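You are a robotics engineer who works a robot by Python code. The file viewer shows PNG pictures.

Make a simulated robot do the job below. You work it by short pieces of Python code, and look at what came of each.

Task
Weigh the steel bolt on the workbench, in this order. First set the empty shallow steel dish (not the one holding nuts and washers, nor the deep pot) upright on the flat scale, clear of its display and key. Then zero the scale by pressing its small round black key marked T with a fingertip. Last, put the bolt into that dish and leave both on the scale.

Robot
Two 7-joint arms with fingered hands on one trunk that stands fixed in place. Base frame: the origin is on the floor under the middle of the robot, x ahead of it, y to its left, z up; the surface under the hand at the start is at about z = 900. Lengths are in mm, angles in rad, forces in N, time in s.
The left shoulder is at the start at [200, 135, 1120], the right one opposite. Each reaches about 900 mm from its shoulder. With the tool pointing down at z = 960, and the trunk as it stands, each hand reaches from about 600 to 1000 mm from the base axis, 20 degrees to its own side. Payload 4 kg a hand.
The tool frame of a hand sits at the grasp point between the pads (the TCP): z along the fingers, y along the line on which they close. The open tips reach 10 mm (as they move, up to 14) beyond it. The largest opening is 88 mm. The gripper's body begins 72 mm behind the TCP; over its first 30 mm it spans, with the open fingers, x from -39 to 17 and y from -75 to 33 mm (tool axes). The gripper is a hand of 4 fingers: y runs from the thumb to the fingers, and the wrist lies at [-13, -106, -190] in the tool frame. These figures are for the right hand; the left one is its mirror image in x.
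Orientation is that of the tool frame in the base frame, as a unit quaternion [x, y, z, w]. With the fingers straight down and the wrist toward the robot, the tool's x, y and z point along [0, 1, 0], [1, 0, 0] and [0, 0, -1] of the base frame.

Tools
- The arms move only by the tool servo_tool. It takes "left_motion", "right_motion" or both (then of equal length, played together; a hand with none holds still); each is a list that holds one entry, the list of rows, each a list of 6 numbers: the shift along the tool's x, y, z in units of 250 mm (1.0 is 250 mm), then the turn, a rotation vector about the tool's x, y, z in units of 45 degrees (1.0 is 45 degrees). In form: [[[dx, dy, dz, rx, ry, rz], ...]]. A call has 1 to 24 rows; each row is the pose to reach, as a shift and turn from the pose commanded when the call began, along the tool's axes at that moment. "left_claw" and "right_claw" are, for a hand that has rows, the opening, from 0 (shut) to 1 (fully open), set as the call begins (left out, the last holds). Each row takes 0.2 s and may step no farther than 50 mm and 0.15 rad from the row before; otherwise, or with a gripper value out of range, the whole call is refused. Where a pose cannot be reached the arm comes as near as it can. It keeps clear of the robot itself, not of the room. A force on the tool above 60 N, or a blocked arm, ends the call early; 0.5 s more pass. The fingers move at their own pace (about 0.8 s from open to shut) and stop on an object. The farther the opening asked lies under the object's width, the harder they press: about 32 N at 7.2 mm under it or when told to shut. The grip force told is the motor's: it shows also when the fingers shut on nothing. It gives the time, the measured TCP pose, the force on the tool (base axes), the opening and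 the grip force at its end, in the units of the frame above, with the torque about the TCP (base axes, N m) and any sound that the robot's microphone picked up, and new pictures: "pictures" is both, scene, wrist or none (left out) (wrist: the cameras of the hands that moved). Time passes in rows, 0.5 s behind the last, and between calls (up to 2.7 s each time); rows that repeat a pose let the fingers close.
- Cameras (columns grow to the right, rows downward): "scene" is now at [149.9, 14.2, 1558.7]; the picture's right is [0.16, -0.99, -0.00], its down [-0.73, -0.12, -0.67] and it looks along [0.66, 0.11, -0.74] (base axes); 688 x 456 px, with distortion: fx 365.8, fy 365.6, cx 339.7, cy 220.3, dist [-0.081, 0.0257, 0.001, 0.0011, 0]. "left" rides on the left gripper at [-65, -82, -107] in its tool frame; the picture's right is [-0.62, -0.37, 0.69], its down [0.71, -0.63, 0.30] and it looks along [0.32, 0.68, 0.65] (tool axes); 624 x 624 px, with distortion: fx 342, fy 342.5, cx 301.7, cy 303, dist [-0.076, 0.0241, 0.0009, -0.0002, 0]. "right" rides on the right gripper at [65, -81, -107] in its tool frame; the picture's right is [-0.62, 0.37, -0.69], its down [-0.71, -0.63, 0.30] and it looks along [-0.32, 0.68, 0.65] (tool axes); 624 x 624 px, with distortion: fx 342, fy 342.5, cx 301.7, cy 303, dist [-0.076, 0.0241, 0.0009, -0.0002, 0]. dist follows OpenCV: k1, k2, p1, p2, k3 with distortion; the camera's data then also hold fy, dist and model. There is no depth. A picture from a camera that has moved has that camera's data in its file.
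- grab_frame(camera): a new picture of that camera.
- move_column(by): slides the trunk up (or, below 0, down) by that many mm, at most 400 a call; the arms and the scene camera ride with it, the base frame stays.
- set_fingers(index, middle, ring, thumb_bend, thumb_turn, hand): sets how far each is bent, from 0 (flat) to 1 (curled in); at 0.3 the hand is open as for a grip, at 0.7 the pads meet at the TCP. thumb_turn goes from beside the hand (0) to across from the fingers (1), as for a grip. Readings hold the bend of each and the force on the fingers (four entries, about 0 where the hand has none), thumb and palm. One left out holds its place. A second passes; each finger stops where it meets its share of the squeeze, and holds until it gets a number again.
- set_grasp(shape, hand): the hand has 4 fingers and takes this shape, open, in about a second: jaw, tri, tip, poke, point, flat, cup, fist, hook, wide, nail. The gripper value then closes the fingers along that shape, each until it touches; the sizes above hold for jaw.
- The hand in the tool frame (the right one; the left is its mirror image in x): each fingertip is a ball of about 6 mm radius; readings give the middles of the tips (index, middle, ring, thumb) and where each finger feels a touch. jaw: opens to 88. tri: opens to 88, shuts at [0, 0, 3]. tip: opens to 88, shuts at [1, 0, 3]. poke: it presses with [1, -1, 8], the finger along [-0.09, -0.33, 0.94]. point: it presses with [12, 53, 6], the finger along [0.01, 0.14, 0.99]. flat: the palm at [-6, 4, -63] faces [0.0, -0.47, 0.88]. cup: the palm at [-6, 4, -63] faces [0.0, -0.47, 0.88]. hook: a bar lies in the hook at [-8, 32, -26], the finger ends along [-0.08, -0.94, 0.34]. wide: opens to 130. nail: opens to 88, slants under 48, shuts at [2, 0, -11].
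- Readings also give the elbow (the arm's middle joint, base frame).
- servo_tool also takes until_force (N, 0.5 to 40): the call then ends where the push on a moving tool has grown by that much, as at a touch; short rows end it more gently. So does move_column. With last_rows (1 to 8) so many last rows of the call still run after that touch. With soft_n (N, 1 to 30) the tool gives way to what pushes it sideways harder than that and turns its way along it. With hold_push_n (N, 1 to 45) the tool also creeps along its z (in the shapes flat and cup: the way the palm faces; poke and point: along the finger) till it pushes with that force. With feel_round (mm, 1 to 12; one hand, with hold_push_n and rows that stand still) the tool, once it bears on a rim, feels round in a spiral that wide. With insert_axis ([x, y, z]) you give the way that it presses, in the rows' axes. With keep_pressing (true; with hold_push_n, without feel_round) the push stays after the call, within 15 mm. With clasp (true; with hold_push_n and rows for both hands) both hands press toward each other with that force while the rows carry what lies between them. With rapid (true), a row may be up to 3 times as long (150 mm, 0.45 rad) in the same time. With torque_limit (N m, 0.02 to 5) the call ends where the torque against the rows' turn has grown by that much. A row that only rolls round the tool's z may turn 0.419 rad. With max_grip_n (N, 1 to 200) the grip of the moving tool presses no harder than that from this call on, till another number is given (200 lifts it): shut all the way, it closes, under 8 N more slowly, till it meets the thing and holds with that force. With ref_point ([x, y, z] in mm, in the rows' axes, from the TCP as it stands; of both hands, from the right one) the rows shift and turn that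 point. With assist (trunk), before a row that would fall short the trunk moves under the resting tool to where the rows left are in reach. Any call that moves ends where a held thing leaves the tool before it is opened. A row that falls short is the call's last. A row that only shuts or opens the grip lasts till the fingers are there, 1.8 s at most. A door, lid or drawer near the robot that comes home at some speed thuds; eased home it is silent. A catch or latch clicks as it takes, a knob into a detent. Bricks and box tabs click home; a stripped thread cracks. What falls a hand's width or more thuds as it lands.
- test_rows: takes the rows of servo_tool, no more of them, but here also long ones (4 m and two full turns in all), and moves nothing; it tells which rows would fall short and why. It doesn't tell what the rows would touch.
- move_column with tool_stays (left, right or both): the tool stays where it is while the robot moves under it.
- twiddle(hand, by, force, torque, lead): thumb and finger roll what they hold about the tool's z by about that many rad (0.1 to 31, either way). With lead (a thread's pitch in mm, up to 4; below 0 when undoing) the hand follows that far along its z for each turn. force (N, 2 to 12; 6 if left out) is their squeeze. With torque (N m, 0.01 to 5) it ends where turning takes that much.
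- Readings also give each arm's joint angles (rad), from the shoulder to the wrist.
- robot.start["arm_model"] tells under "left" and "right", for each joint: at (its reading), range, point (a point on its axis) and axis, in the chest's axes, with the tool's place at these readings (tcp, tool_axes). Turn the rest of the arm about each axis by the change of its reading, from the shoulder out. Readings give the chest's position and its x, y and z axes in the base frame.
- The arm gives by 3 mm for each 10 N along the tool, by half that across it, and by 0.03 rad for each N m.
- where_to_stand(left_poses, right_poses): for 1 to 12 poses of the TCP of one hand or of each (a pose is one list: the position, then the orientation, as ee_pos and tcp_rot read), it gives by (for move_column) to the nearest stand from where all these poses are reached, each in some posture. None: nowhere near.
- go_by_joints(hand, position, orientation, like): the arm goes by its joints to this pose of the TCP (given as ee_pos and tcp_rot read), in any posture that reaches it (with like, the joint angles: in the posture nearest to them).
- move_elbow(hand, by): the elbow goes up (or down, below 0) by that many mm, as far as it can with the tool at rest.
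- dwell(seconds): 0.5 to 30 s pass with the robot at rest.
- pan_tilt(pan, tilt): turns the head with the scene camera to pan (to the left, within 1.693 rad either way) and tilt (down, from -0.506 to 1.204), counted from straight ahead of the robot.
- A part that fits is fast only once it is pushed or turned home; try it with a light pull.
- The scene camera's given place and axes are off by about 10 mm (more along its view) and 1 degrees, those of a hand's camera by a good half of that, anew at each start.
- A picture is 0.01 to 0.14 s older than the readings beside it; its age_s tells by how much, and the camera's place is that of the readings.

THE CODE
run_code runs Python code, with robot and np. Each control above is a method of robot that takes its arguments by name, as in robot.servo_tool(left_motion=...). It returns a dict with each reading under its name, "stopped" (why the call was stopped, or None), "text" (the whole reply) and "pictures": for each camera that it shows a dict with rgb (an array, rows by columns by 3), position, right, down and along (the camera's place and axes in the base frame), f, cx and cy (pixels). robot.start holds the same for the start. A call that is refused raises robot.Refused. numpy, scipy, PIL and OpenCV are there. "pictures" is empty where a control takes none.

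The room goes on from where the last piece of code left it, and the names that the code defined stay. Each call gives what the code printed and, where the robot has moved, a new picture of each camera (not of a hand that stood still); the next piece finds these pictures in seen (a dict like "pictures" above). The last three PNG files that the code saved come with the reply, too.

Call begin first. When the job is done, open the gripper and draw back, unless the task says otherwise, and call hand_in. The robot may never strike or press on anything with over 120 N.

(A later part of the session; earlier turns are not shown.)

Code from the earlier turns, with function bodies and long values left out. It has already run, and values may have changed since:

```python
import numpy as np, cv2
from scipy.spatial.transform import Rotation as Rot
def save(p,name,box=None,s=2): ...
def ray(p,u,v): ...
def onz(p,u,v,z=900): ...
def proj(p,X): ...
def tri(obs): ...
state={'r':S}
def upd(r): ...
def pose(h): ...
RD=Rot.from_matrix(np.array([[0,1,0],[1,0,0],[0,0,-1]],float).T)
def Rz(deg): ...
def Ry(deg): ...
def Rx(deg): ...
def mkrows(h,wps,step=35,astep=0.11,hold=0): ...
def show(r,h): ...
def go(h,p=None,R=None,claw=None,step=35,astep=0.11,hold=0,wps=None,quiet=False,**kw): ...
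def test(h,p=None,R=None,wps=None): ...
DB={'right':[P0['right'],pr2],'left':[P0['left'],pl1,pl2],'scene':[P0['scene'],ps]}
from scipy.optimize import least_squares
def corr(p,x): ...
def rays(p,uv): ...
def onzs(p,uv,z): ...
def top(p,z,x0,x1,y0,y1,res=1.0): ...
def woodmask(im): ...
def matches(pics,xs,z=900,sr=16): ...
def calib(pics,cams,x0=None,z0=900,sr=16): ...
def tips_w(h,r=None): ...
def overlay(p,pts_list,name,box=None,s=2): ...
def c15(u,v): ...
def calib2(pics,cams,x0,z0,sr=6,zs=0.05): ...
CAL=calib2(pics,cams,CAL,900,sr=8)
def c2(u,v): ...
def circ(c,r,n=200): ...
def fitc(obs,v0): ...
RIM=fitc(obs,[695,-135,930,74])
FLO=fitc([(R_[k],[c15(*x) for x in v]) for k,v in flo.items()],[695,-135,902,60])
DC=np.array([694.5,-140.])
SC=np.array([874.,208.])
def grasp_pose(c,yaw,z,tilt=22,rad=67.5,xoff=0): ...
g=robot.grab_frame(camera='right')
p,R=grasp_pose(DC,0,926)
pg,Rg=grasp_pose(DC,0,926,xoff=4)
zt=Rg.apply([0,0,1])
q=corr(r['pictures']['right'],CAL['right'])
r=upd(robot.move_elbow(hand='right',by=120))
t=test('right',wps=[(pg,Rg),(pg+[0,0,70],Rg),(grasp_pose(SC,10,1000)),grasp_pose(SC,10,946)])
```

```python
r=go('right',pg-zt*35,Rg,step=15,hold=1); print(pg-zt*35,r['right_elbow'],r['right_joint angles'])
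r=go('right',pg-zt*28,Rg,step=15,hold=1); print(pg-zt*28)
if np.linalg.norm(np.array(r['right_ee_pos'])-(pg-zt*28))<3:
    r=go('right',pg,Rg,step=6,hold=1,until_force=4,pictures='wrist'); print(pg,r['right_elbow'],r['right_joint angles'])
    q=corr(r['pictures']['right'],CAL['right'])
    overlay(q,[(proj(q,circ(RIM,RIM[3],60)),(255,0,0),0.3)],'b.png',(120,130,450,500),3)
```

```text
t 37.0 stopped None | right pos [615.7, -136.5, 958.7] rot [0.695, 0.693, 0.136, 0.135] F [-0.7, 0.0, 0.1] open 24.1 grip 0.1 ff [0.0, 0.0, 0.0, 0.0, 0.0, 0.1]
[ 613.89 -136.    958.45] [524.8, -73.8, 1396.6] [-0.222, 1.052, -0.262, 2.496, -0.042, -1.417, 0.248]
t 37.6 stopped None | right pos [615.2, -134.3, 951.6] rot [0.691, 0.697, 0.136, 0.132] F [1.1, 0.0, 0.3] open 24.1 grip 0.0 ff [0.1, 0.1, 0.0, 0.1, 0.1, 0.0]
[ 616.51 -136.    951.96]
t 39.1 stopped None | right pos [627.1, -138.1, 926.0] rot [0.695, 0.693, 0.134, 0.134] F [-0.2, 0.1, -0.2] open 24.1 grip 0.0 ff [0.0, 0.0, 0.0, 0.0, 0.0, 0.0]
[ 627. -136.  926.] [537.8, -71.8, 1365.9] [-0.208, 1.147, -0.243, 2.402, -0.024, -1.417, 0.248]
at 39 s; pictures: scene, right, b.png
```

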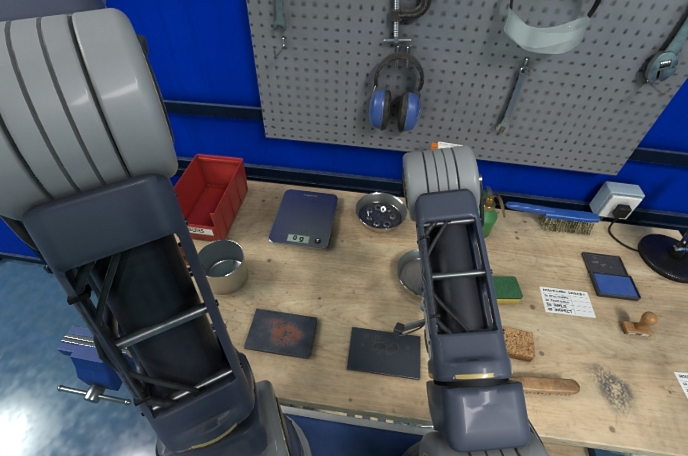

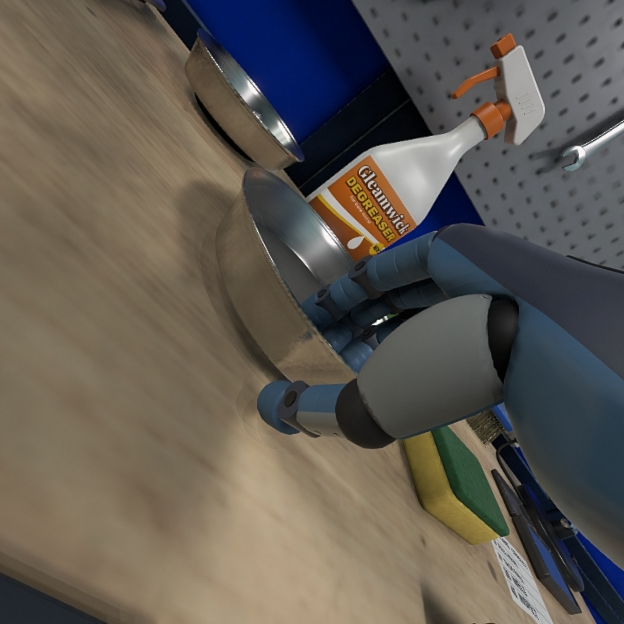

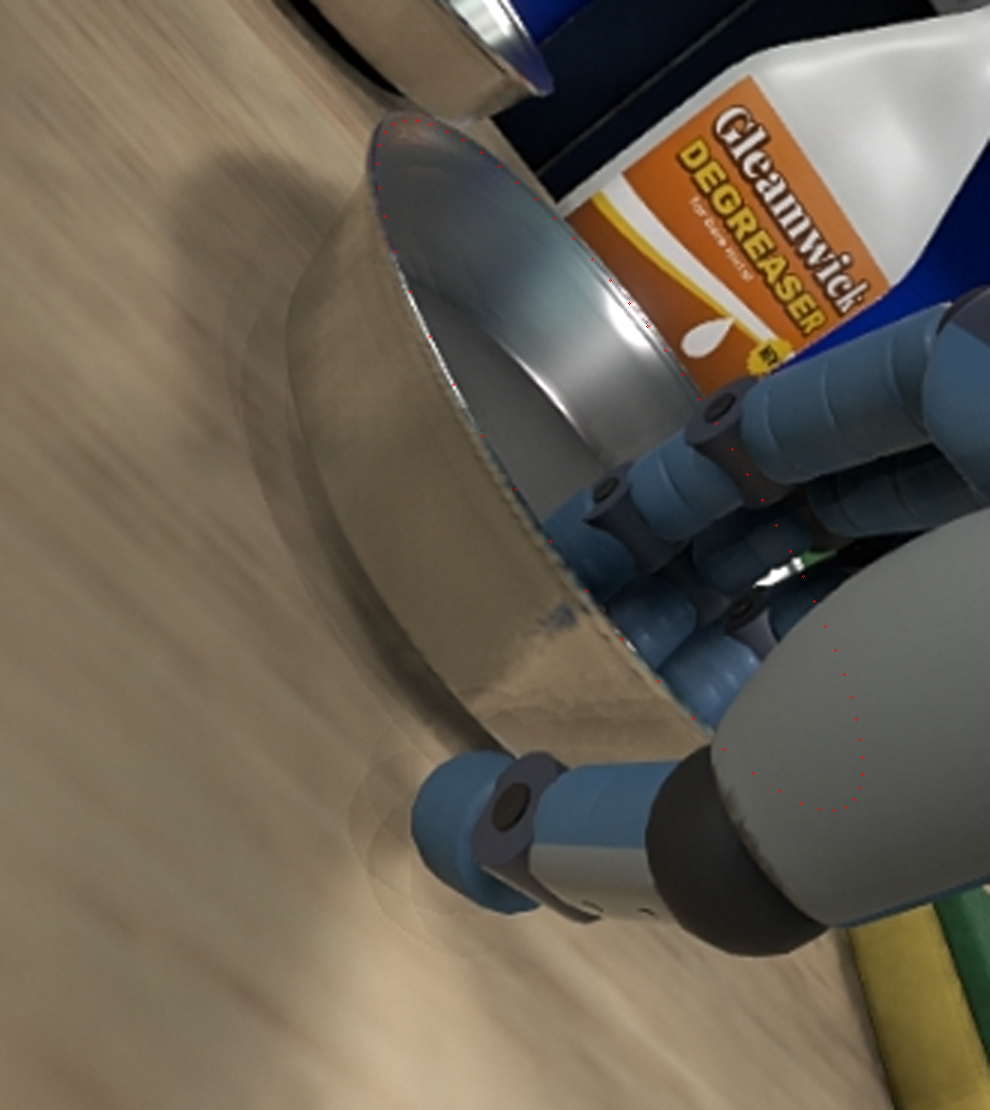

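```python
def still(h,n,claw=None,quiet=False,**kw):
    a={h+'_motion':[[[0.]*6]*n]}
    if claw is not None: a[h+'_claw']=claw
    r=upd(robot.servo_tool(**a,**kw))
    if not quiet: show(r,h)
    return r
r=still('right',8,claw=0,pictures='wrist'); print(r['text'])
q=corr(r['pictures']['right'],CAL['right'])
overlay(q,[(proj(q,circ(RIM,RIM[3],60)),(255,0,0),0.3)],'b.png',(120,130,450,500),3)
```

```text
t 41.4 stopped None | right pos [627.3, -137.7, 925.9] rot [0.694, 0.694, 0.135, 0.135] F [-0.5, 0.8, 0.5] open 0.0 grip 32.3 ff [18.0, 8.6, 3.0, 0.0, 30.8, 0.0]
time_s: 41.4
left_ee_pos: [561.5, 378.9, 1381.9]
left_tcp_rot: [0.689, 0.692, -0.152, -0.155]
left_wrist_force: [-1.4, -0.8, 0.9]
left_mean force: [-0.06, 0.0, 0.06]
left_wrist_torque: [-0.02, -0.01, 0.02]
left_opening: 87.7
left_grip_force: 0.1
left_shape: jaw
left_bend: [0.3, 0.3, 0.3, 0.3, 0.97]
left_finger forces: [0.0, 0.0, 0.0, 0.1, 0.0, 0.0]
left_fingertips: [[-5.2, 49.2, 1.4], [9.4, 50.6, 3.0], [23.0, 49.7, 0.1], [0.5, -50.5, 1.4]]
left_joint angles: [0.485, 0.199, -0.19, 1.48, 0.169, 1.3, -0.695]
left_elbow: [292.5, 192.0, 1594.5]
right_ee_pos: [627.3, -137.7, 925.9]
right_tcp_rot: [0.694, 0.694, 0.135, 0.135]
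right_wrist_force: [-0.5, 0.8, 0.5]
right_mean force: [0.34, 0.14, 0.84]
right_wrist_torque: [-0.02, 0.0, 0.03]
right_opening: 0.0
right_grip_force: 32.3
right_shape: jaw
right_bend: [0.69, 0.7, 0.7, 0.7, 1.0]
right_finger forces: [18.0, 8.6, 3.0, 0.0, 30.8, 0.0]
right_fingertips: [[4.7, 3.2, 4.0], [-8.1, 4.7, 3.0], [-23.7, 7.4, -0.3], [-0.1, -6.1, 2.5]]
right_touch: [[6.4, 0.3, 4.1], [-9.5, 1.0, 2.9], [-22.9, 3.0, 0.3], [-0.1, -3.5, 2.5]]
right_joint angles: [-0.208, 1.147, -0.243, 2.402, -0.026, -1.417, 0.248]
right_elbow: [538.9, -71.7, 1364.9]
right joints allow a turn about the tool's z of: [5.934, -4.189]
trunk travel left (down, up): [-705.0, 65.0]
chest position: [201.2, -0.2, 1249.0]
chest axes: [[1.0, 0.0, -0.0015], [0.0, 1.0, -0.0003], [0.0015, 0.0003, 1.0]]
head pan, tilt: [0.157, 0.833]
at 41 s; pictures: scene, right, b.png
```

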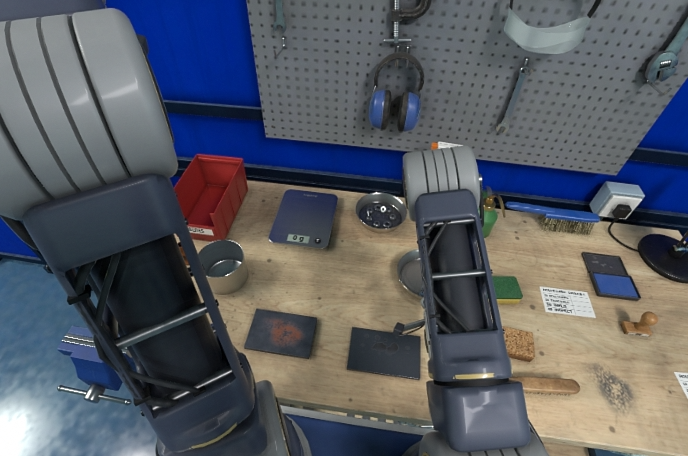

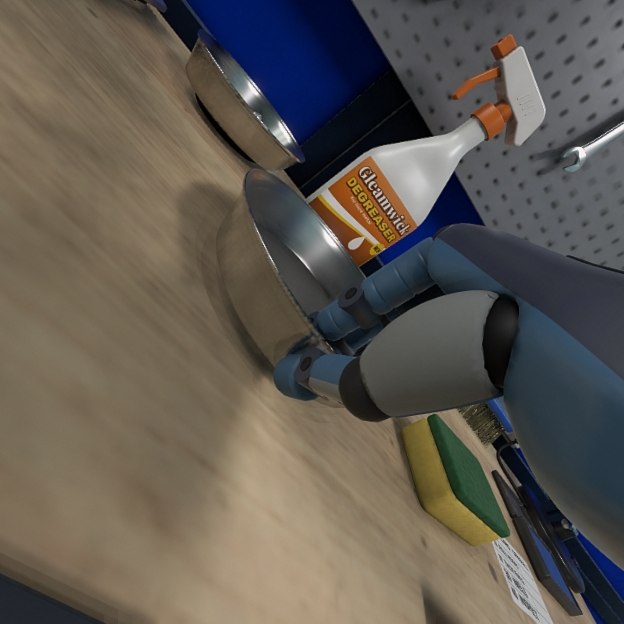

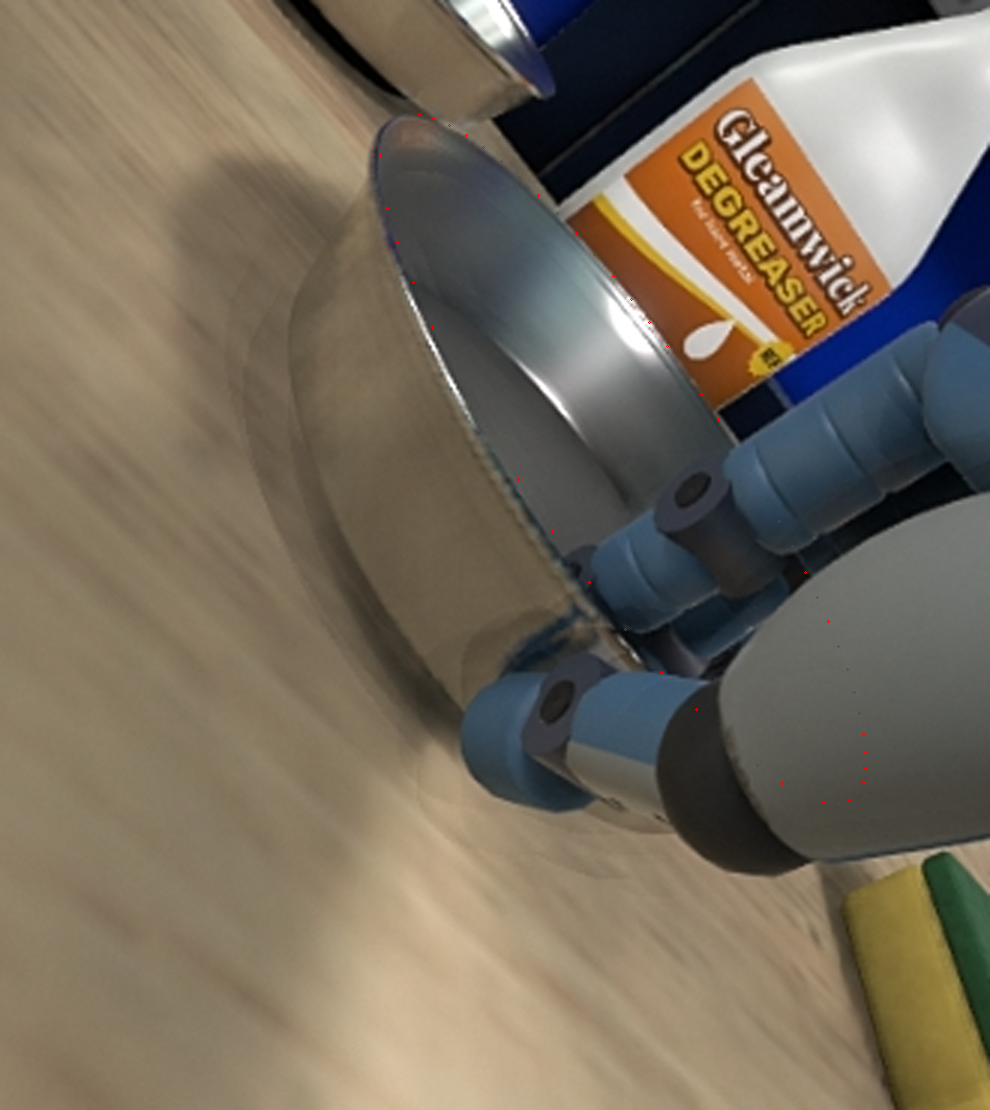

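```python
p0,R0=pose('right'); RIMT=R0.inv().apply(circ(RIM,RIM[3],60)-p0); DCT=R0.inv().apply(np.array([*DC,900.])-p0)
def rimview(r,name='b.png',box=(120,130,450,500)):
    q=corr(r['pictures']['right'],CAL['right']); p,R=pose('right')
    overlay(q,[(proj(q,p+R.apply(RIMT)),(255,0,0),0.5)],name,box,3); return q
r=go('right',p0+[0,0,25],R0,step=4,hold=4,pictures='wrist'); print(r['right_mean force'],r['right_wrist_torque'],r['right_touch'])
q=rimview(r)
```

```text
t 43.7 stopped None | right pos [627.3, -138.2, 950.7] rot [0.693, 0.695, 0.133, 0.135] F [-1.2, -0.6, -2.9] open 0.0 grip 32.1 ff [21.7, 8.4, 2.6, 0.0, 33.8, 0.0]
[-0.26, 0.38, -2.55] [0.04, 0.17, -0.02] [[6.0, 1.3, 3.0], [-8.7, 0.4, 3.7], [-23.0, 2.6, -0.7], [0.8, -2.5, 2.9]]
at 44 s; pictures: scene, right, b.png
```

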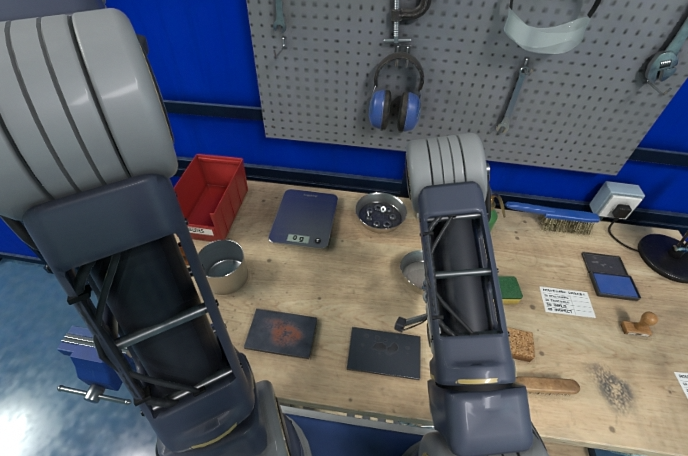

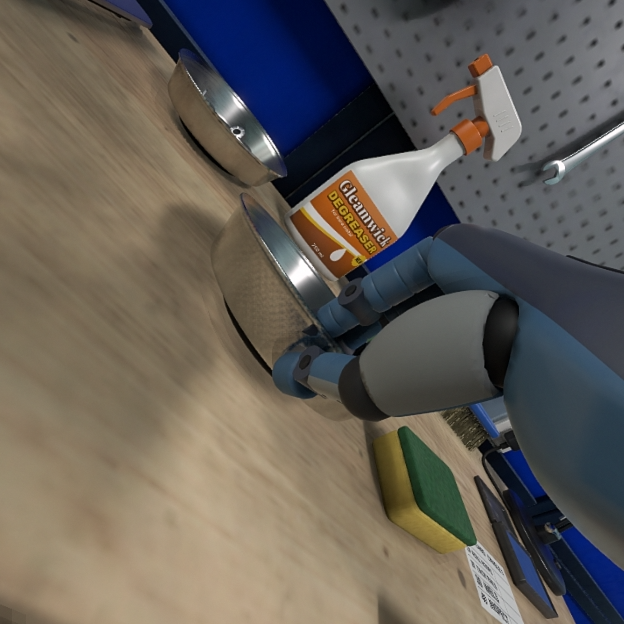

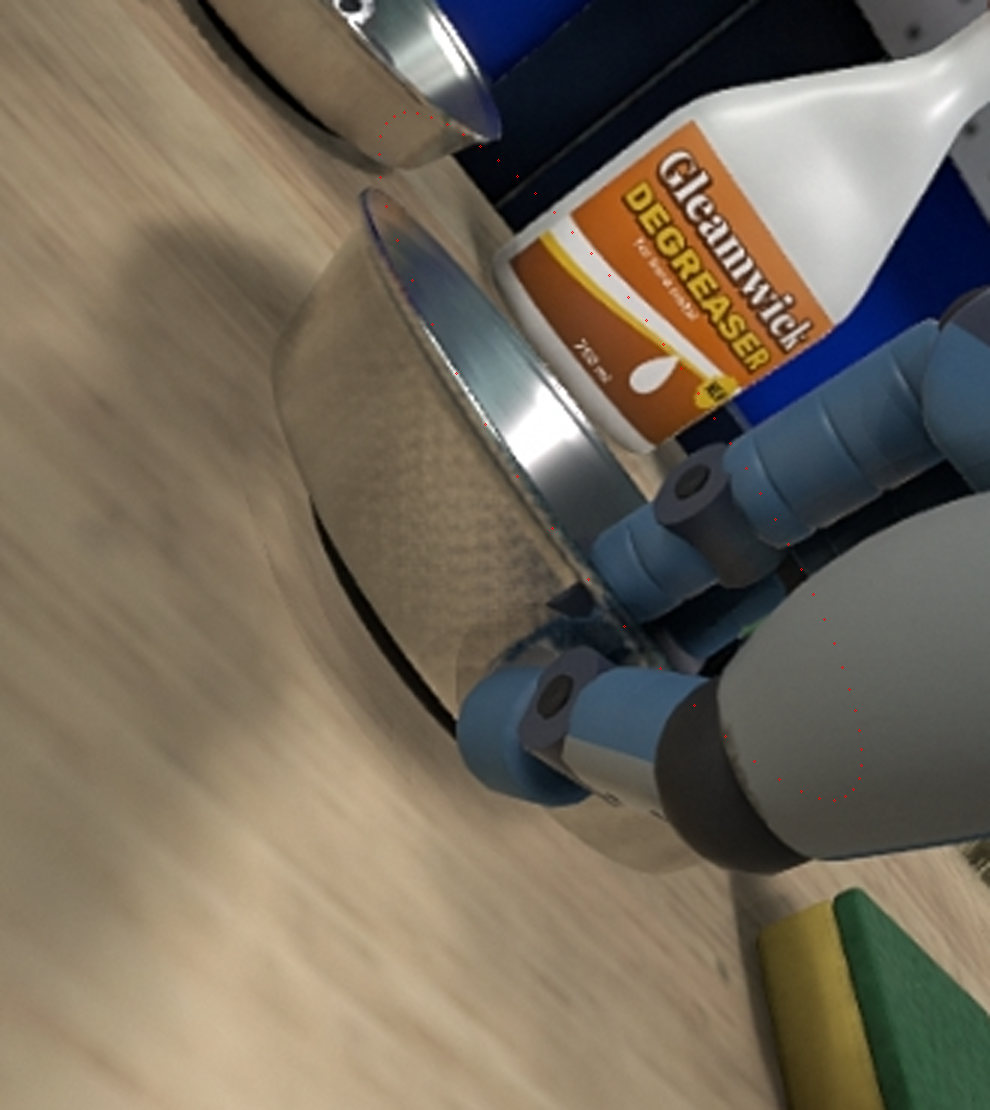

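```python
def c3(u,v,box=(120,130)): return ((u+.5)/3-.5+box[0],(v+.5)/3-.5+box[1])
PIV=np.array([0,-1,3.])
def held(v,n=720,c=None,rr=None):
    c=RIM if c is None else c; rr=RIM[3] if rr is None else rr
    T=R0.inv().apply(circ(c,rr,n)-p0)
    return Rot.from_rotvec(np.radians(v[:3])).apply(T-PIV)+PIV+v[3:6]
def fitheld(q,pts,v0=np.zeros(6)):
    p,R=pose('right'); pts=np.array(pts)
    def f(v):
        uv=proj(q,p+R.apply(held(v,2000))); d=np.linalg.norm(uv[None]-pts[:,None],axis=2).min(1)
        return np.concatenate([d,v[3:]/1.5,v[1:3]/4])
    s=least_squares(f,v0,diff_step=None,x_scale=1,jac='3-point'); print(s.x,np.abs(s.fun[:len(pts)]).mean()); return s.x
V=fitheld(q,[c3(*x) for x in [(368,188),(362,210),(400,290),(450,375),(520,480),(580,570),(420,218),(480,285),(560,380),(640,490)]],np.array([-12.,0,0,0,0,0]))
p,R=pose('right')
bot=p+R.apply(held(V,100,[*DC,900.],52)); print('lowest',bot[:,2].min(),bot[:,2].max())
r=go('right',p0+[8,0,42],R0,step=4,hold=6,pictures='wrist'); print(r['right_mean force'],r['right_wrist_torque'],r['right_touch'])
RIMT=held(V,60); q=rimview(r)
```

```text
[10.4  -0.35  4.08 -0.74 -1.57  1.67] 0.4289202867596096
lowest 901.1714243749677 920.2981004904414
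t 46.0 stopped None | right pos [634.9, -136.2, 969.3] rot [0.695, 0.692, 0.135, 0.137] F [0.1, -0.7, -3.6] open 0.0 grip 32.1 ff [21.8, 8.4, 2.6, 0.0, 33.6, 0.0]
[0.02, -0.2, -2.99] [0.0, 0.19, -0.02] [[5.5, 1.6, 2.3], [-8.8, 0.4, 3.3], [-23.4, 2.9, -0.9], [0.2, -2.5, 3.8]]
at 46 s; pictures: scene, right, b.png
```

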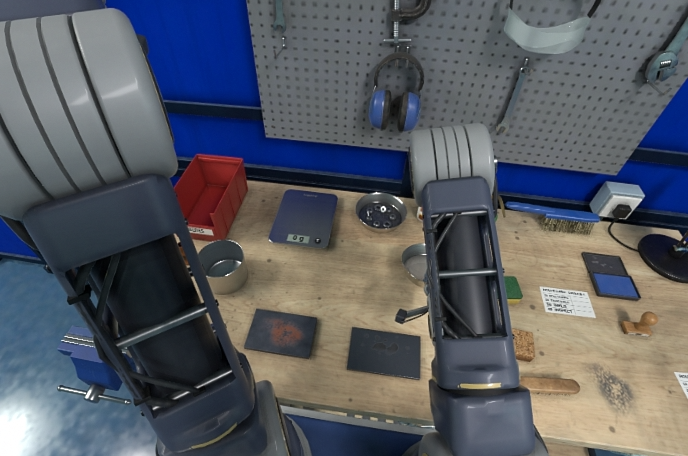

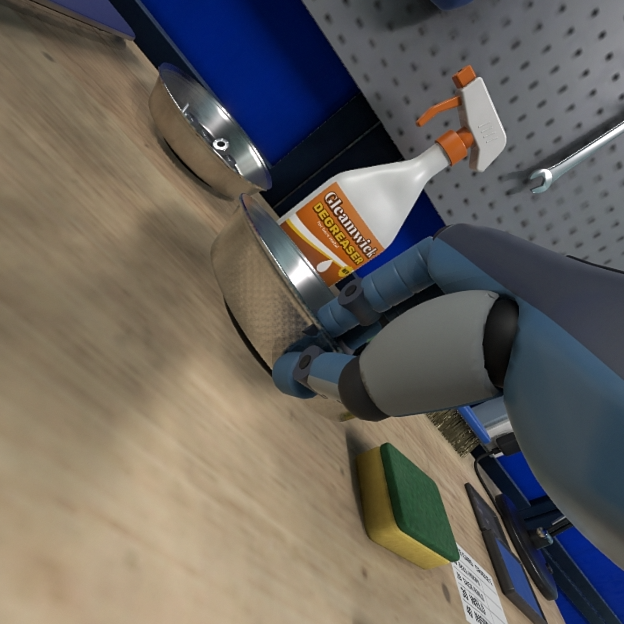

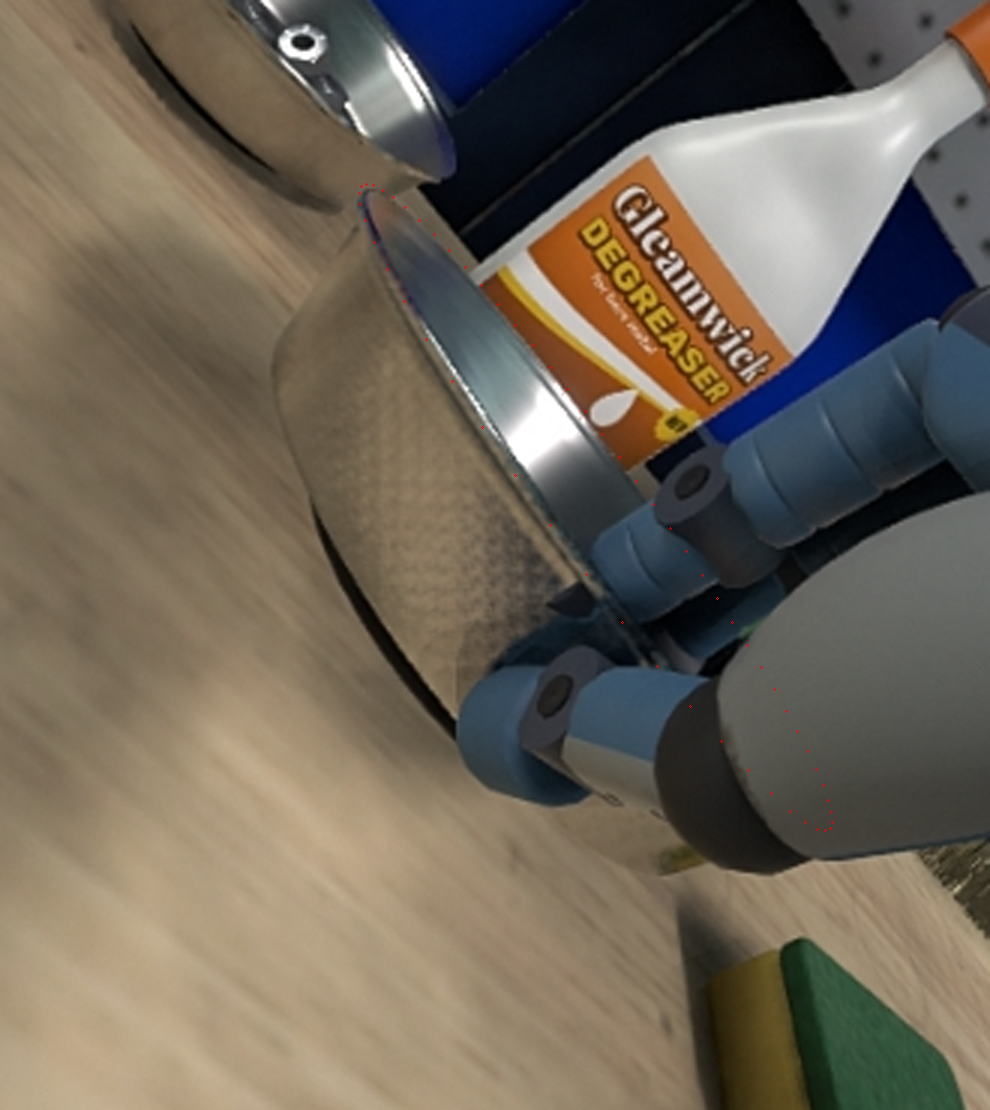

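```python
L_=[corr(p,CAL['left']) for p in DB['left']]
POT=fitc([(L_[2],[c2(*x) for x in [(679,570),(778,474),(871,570),(775,666),(708,502),(845,505),(843,636),(705,636)]]),(L_[0],[c2(*x) for x in [(715,850),(800,760),(893,865),(815,966),(745,780),(865,790),(870,935)]])],[650,370,990,55])
Rh=Rot.from_rotvec(np.radians(V[:3]))
nT=Rh.apply(R0.inv().apply([0,0,1.])); bT=Rh.apply(DCT-PIV)+PIV+V[3:6]   # dish normal and base centre in tool frame
def place_pose(base,yaw):
    R=Rz(yaw)*Ry(-32)*RD; n=R.apply(nT); ax=np.cross(n,[0,0,1.]); R=Rot.from_rotvec(ax/np.linalg.norm(ax)*np.arcsin(np.linalg.norm(ax)))*R
    return np.array(base,float)-R.apply(bT),R
for b,yw in (([875,208,919],18),):
    pp,Rp=place_pose(b,yw); print(pp,Rp.as_matrix(),'cam',pp+Rp.apply([65,-81,-107]),'wrist',pp+Rp.apply([-13,-106,-190]))
p1,R1=pose('right')
w1=(np.array([690,-100,1000.]),R1); w2=(np.array([730,60,1005.]),(Rz(15)*Ry(-27)*RD)); w3=(pp+[0,0,50],Rp)
t=test('right',wps=[w1,w2,w3,(pp,Rp)])
```

```text
[627.84 369.87 979.95  58.57] 0.42268247647640794
[808.9  194.51 947.04] [[-0.31  0.8   0.52]
 [ 0.95  0.27  0.14]
 [-0.03  0.54 -0.84]] cam [668.89 218.69 992.27] wrist [ 630.16  125.74 1051.08]
every row is in reach
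right fingertips at the last pose, as now bent (base frame): [[813.0, 201.0, 946.0], [818.0, 188.0, 947.0], [821.0, 175.0, 952.0], [805.0, 194.0, 943.0]]
at 46 s; pictures: scene
```

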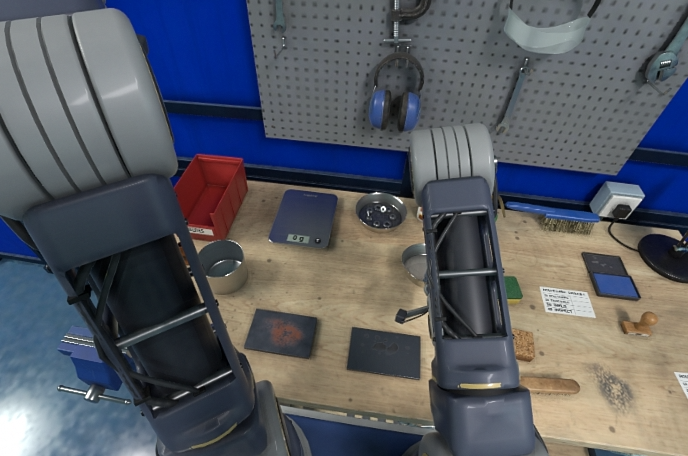

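```python
r=go('right',wps=[w1,w2],step=14,astep=0.04); print(r['right_elbow'])
r=go('right',wps=[w3],step=12,astep=0.03,hold=4,pictures='wrist'); print(r['right_elbow'],r['right_mean force'],w3[0])
q=rimview(r,box=(20,20,450,500))
g=robot.grab_frame(camera='left'); save(g['pictures']['left'],'a.png',(280,20,560,280),4)
```

```text
t 50.1 stopped None | right pos [730.0, 61.5, 1004.7] rot [0.593, 0.771, 0.185, 0.141] F [0.3, 0.0, -2.6] open 0.0 grip 32.5 ff [21.4, 8.7, 2.3, 0.0, 33.1, 0.1]
[475.7, 8.8, 1439.2]
t 53.7 stopped None | right pos [810.0, 192.6, 998.3] rot [0.562, 0.778, 0.22, 0.174] F [-0.2, 0.5, -3.0] open 0.0 grip 32.0 ff [22.7, 8.4, 2.3, 0.0, 33.8, 0.0]
[476.7, 64.6, 1376.9] [-0.1, 0.09, -3.01] [808.9  194.51 997.04]
at 54 s; pictures: scene, right, b.png, a.png
```

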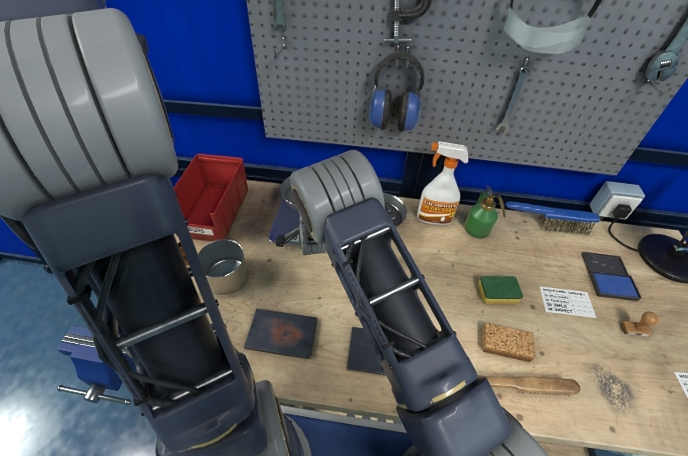

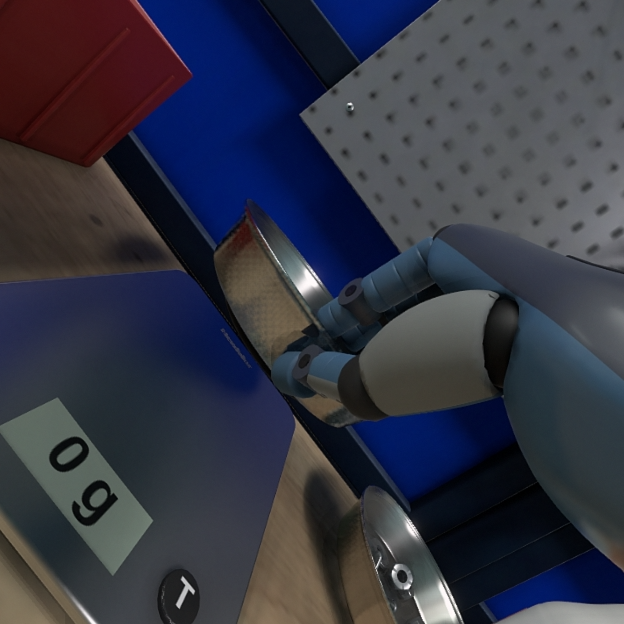

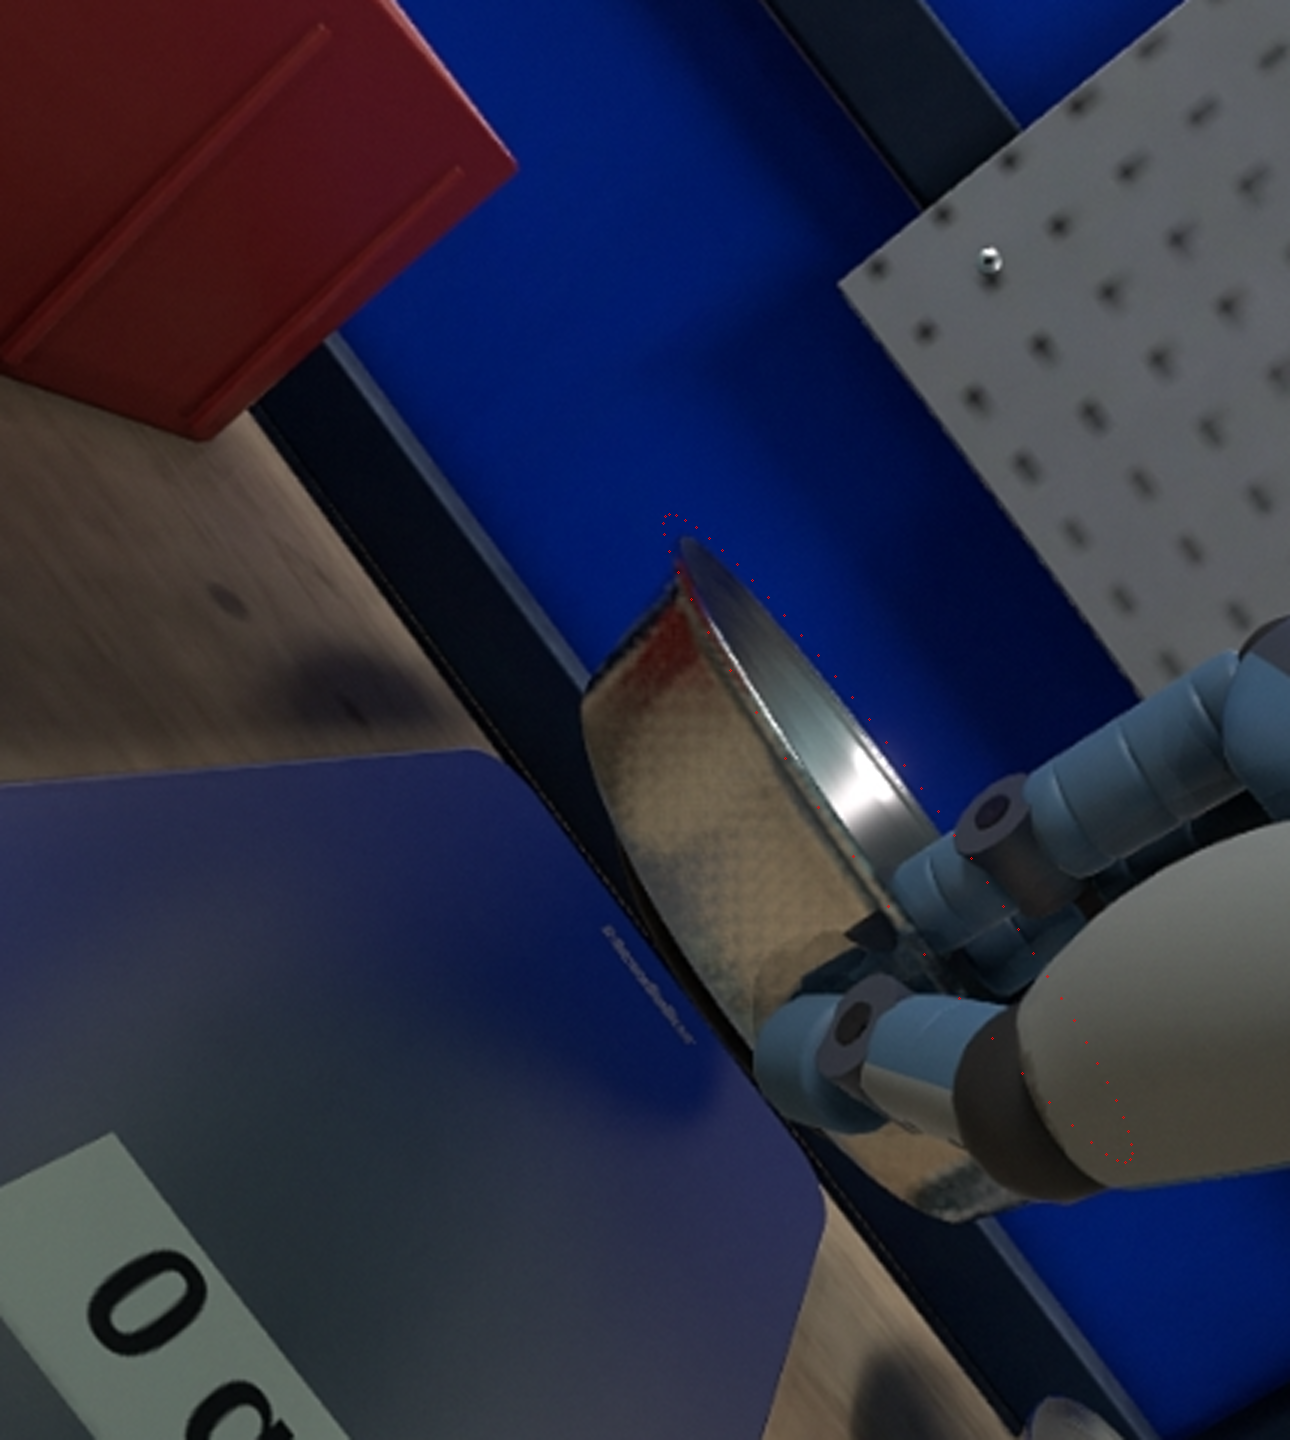

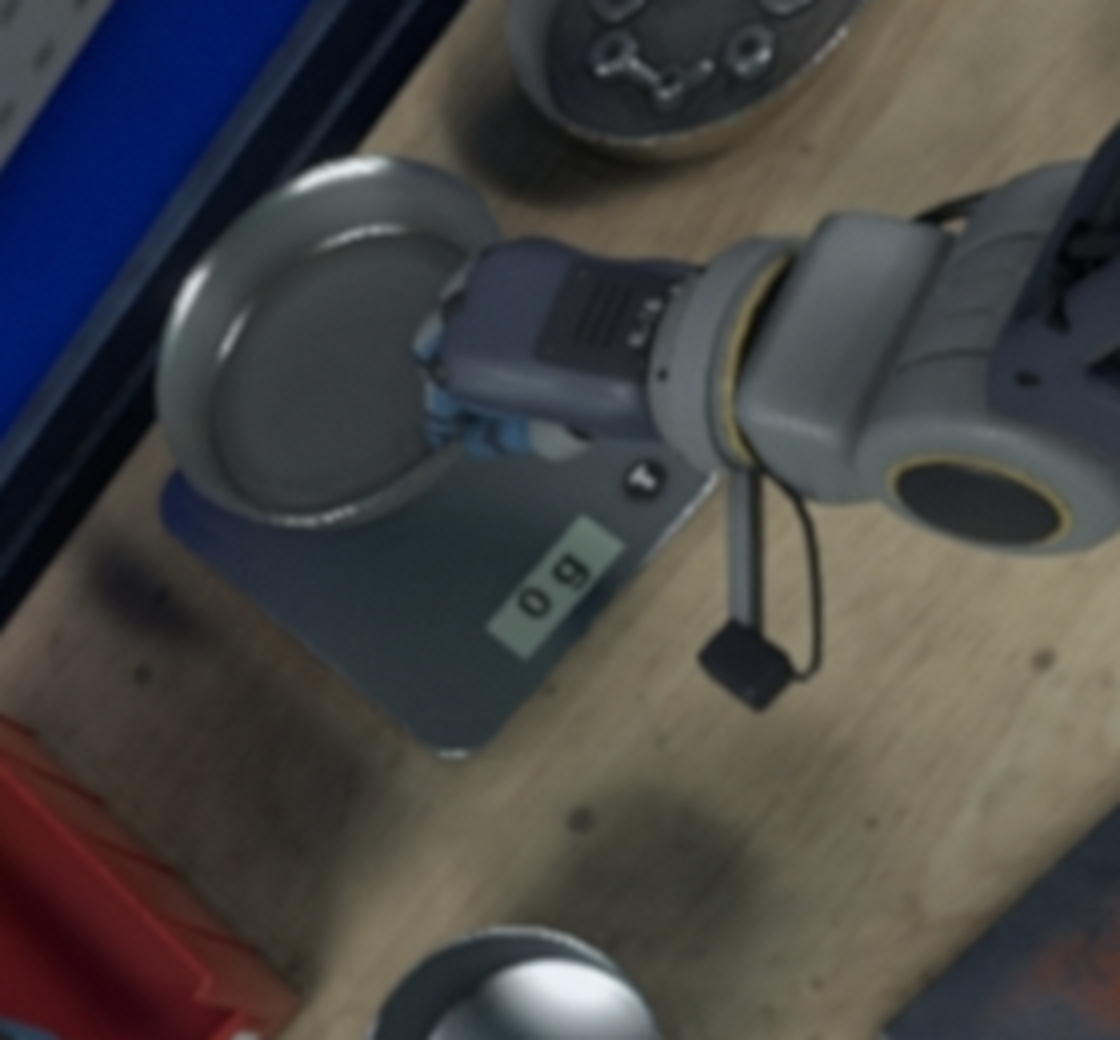

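```python
ql=corr(g['pictures']['left'],CAL['left'])
def c4(u,v,box): return ((u+.5)/4-.5+box[0],(v+.5)/4-.5+box[1])
ptsR=np.array([c3(u,v,(20,20)) for u,v in [(686,537),(680,565),(720,650),(790,762),(880,895),(735,583),(800,668),(870,750),(940,835)]])
ptsL=np.array([c4(u,v,(280,20)) for u,v in [(157,390),(190,275),(270,195),(370,157),(470,195),(200,490),(310,527),(420,490)]])
p,R=pose('right')
def f(v):
    W=p+R.apply(held(v,2500))
    d1=np.linalg.norm(proj(q,W)[None]-ptsR[:,None],axis=2).min(1); d2=np.linalg.norm(proj(ql,W)[None]-ptsL[:,None],axis=2).min(1)
    return np.concatenate([d1,d2*0.4,v[3:]/1.5,v[1:3]/6])
s=least_squares(f,V+[1,0,2,0,0,0],jac='3-point'); V=s.x; print(V,s.fun)
Rh=Rot.from_rotvec(np.radians(V[:3]))
nT=Rh.apply(R0.inv().apply([0,0,1.])); bT=Rh.apply(DCT-PIV)+PIV+V[3:6]
print('normal',R.apply(nT),'base',p+R.apply(bT))
RIMT=held(V,60)
overlay(ql,[(proj(ql,p+R.apply(RIMT)),(255,0,0),0.5),(proj(ql,[[747,124,918],[965,124,918],[965,292,918],[747,292,918],[770,154.5,920]]),(0,255,0),0.8)],'a.png',(280,20,560,280),4)
overlay(q,[(proj(q,p+R.apply(RIMT)),(255,0,0),0.5),(proj(q,[[965,124,918],[965,292,918],[770,154.5,920],[781.5,179,919],[781.5,239,919]]),(0,255,0),0.8)],'b.png',(0,150,450,624),2.5)
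pp,Rp=place_pose([875,208,919],18); print(pp,Rp.as_matrix())
```

```text
[12.11 -1.5   7.42 -0.17 -2.13  1.47] [ 0.82  0.86  0.21  0.18  0.66  0.19  2.06  0.6   1.42  0.07  0.38  0.25  0.51  0.01  0.31  0.4   1.43 -0.12 -1.42  0.98 -0.25  1.24]
normal [ 0.03 -0.01  1.  ] base [875.47 202.48 968.29]
[808.72 198.19 947.19] [[-0.31  0.78  0.54]
 [ 0.95  0.28  0.14]
 [-0.04  0.56 -0.83]]
at 54 s; pictures: a.png, b.png
```

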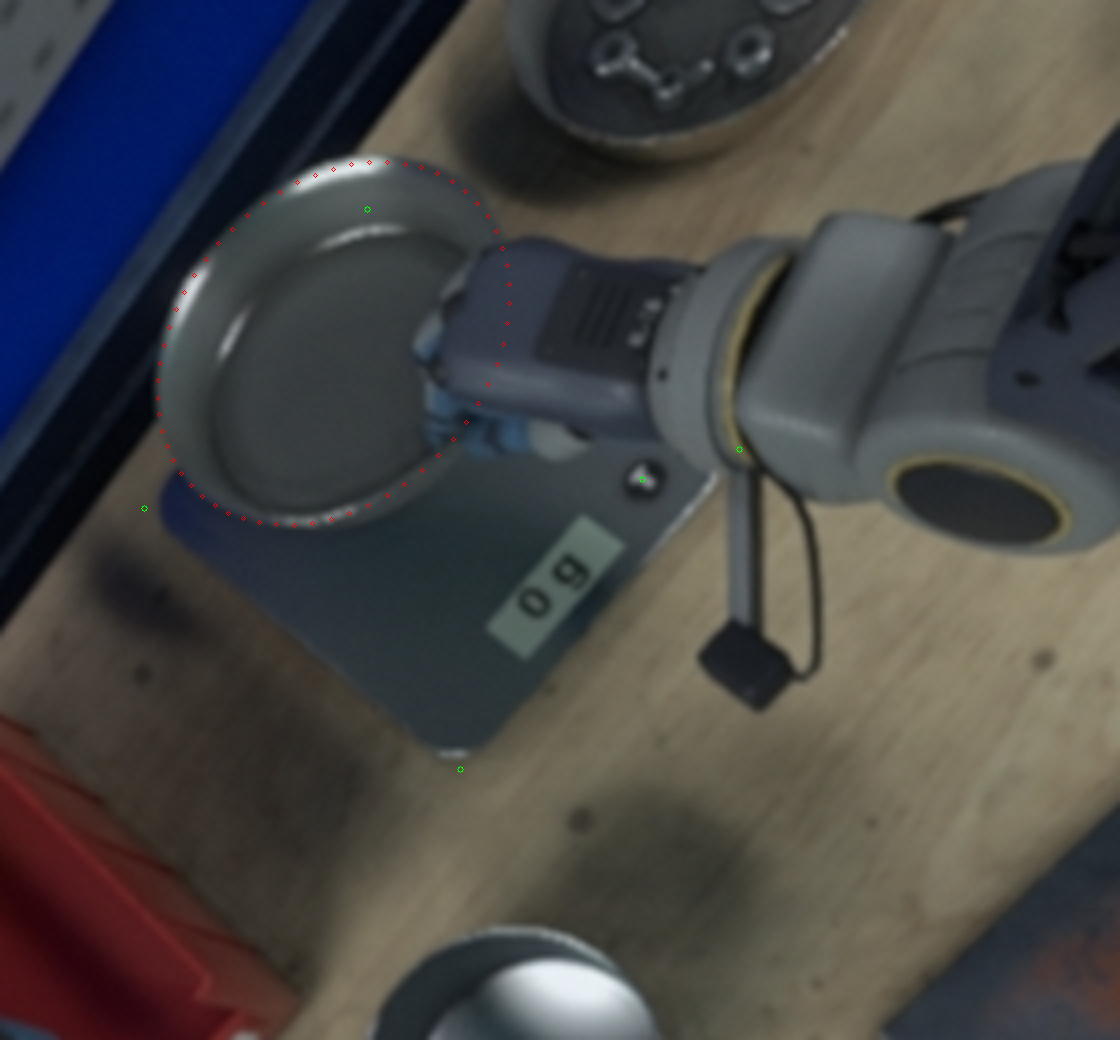

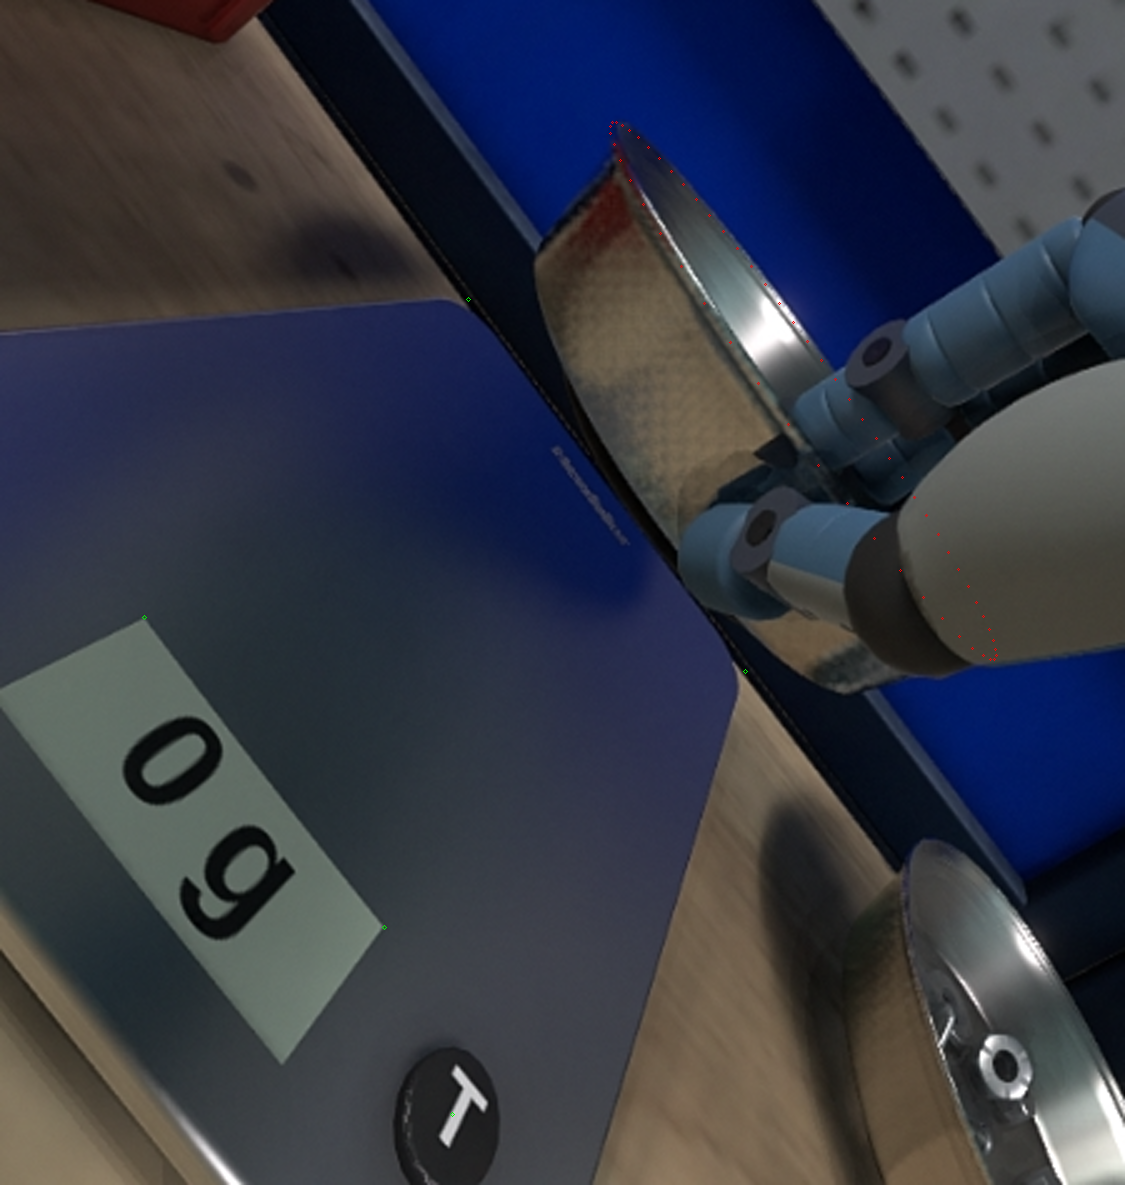

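```python
r=go('right',pp+[0,0,12],Rp,step=8,astep=0.02,hold=3); print(pp,r['right_mean force'])
p,R=pose('right')
r=go('right',np.array([pp[0],pp[1],pp[2]-4]),Rp,step=1.0,until_force=2.5,pictures='wrist')
r=still('right',4,pictures='wrist'); print(r['right_mean force'],r['right_wrist_torque'])
q=rimview(r,box=(0,100,450,624))
```

```text
t 55.4 stopped None | right pos [808.0, 198.4, 958.5] rot [0.556, 0.777, 0.226, 0.188] F [0.0, -0.3, -4.0] open 0.0 grip 32.5 ff [22.9, 8.6, 2.8, 0.0, 34.5, 0.0]
[808.72 198.19 947.19] [0.02, 0.1, -2.85]
t 59.3 stopped stopped in row 16 (right hand): the force on the tool changed by as much as was asked; the commanded pose now lies on the row's line, as far along as the tool got | right pos [808.8, 198.4, 945.2] rot [0.558, 0.776, 0.227, 0.187] F [-0.2, -0.6, -1.7] open 0.0 grip 32.3 ff [22.8, 8.3, 3.4, 0.0, 34.2, 0.1]
t 60.2 stopped None | right pos [808.8, 198.6, 945.2] rot [0.557, 0.777, 0.227, 0.187] F [-1.8, -0.4, -1.7] open 0.0 grip 32.3 ff [23.7, 7.4, 3.5, 0.1, 34.1, 0.0]
[-0.58, 0.06, -1.77] [0.0, 0.15, -0.01]
at 60 s; pictures: scene, right, b.png
```

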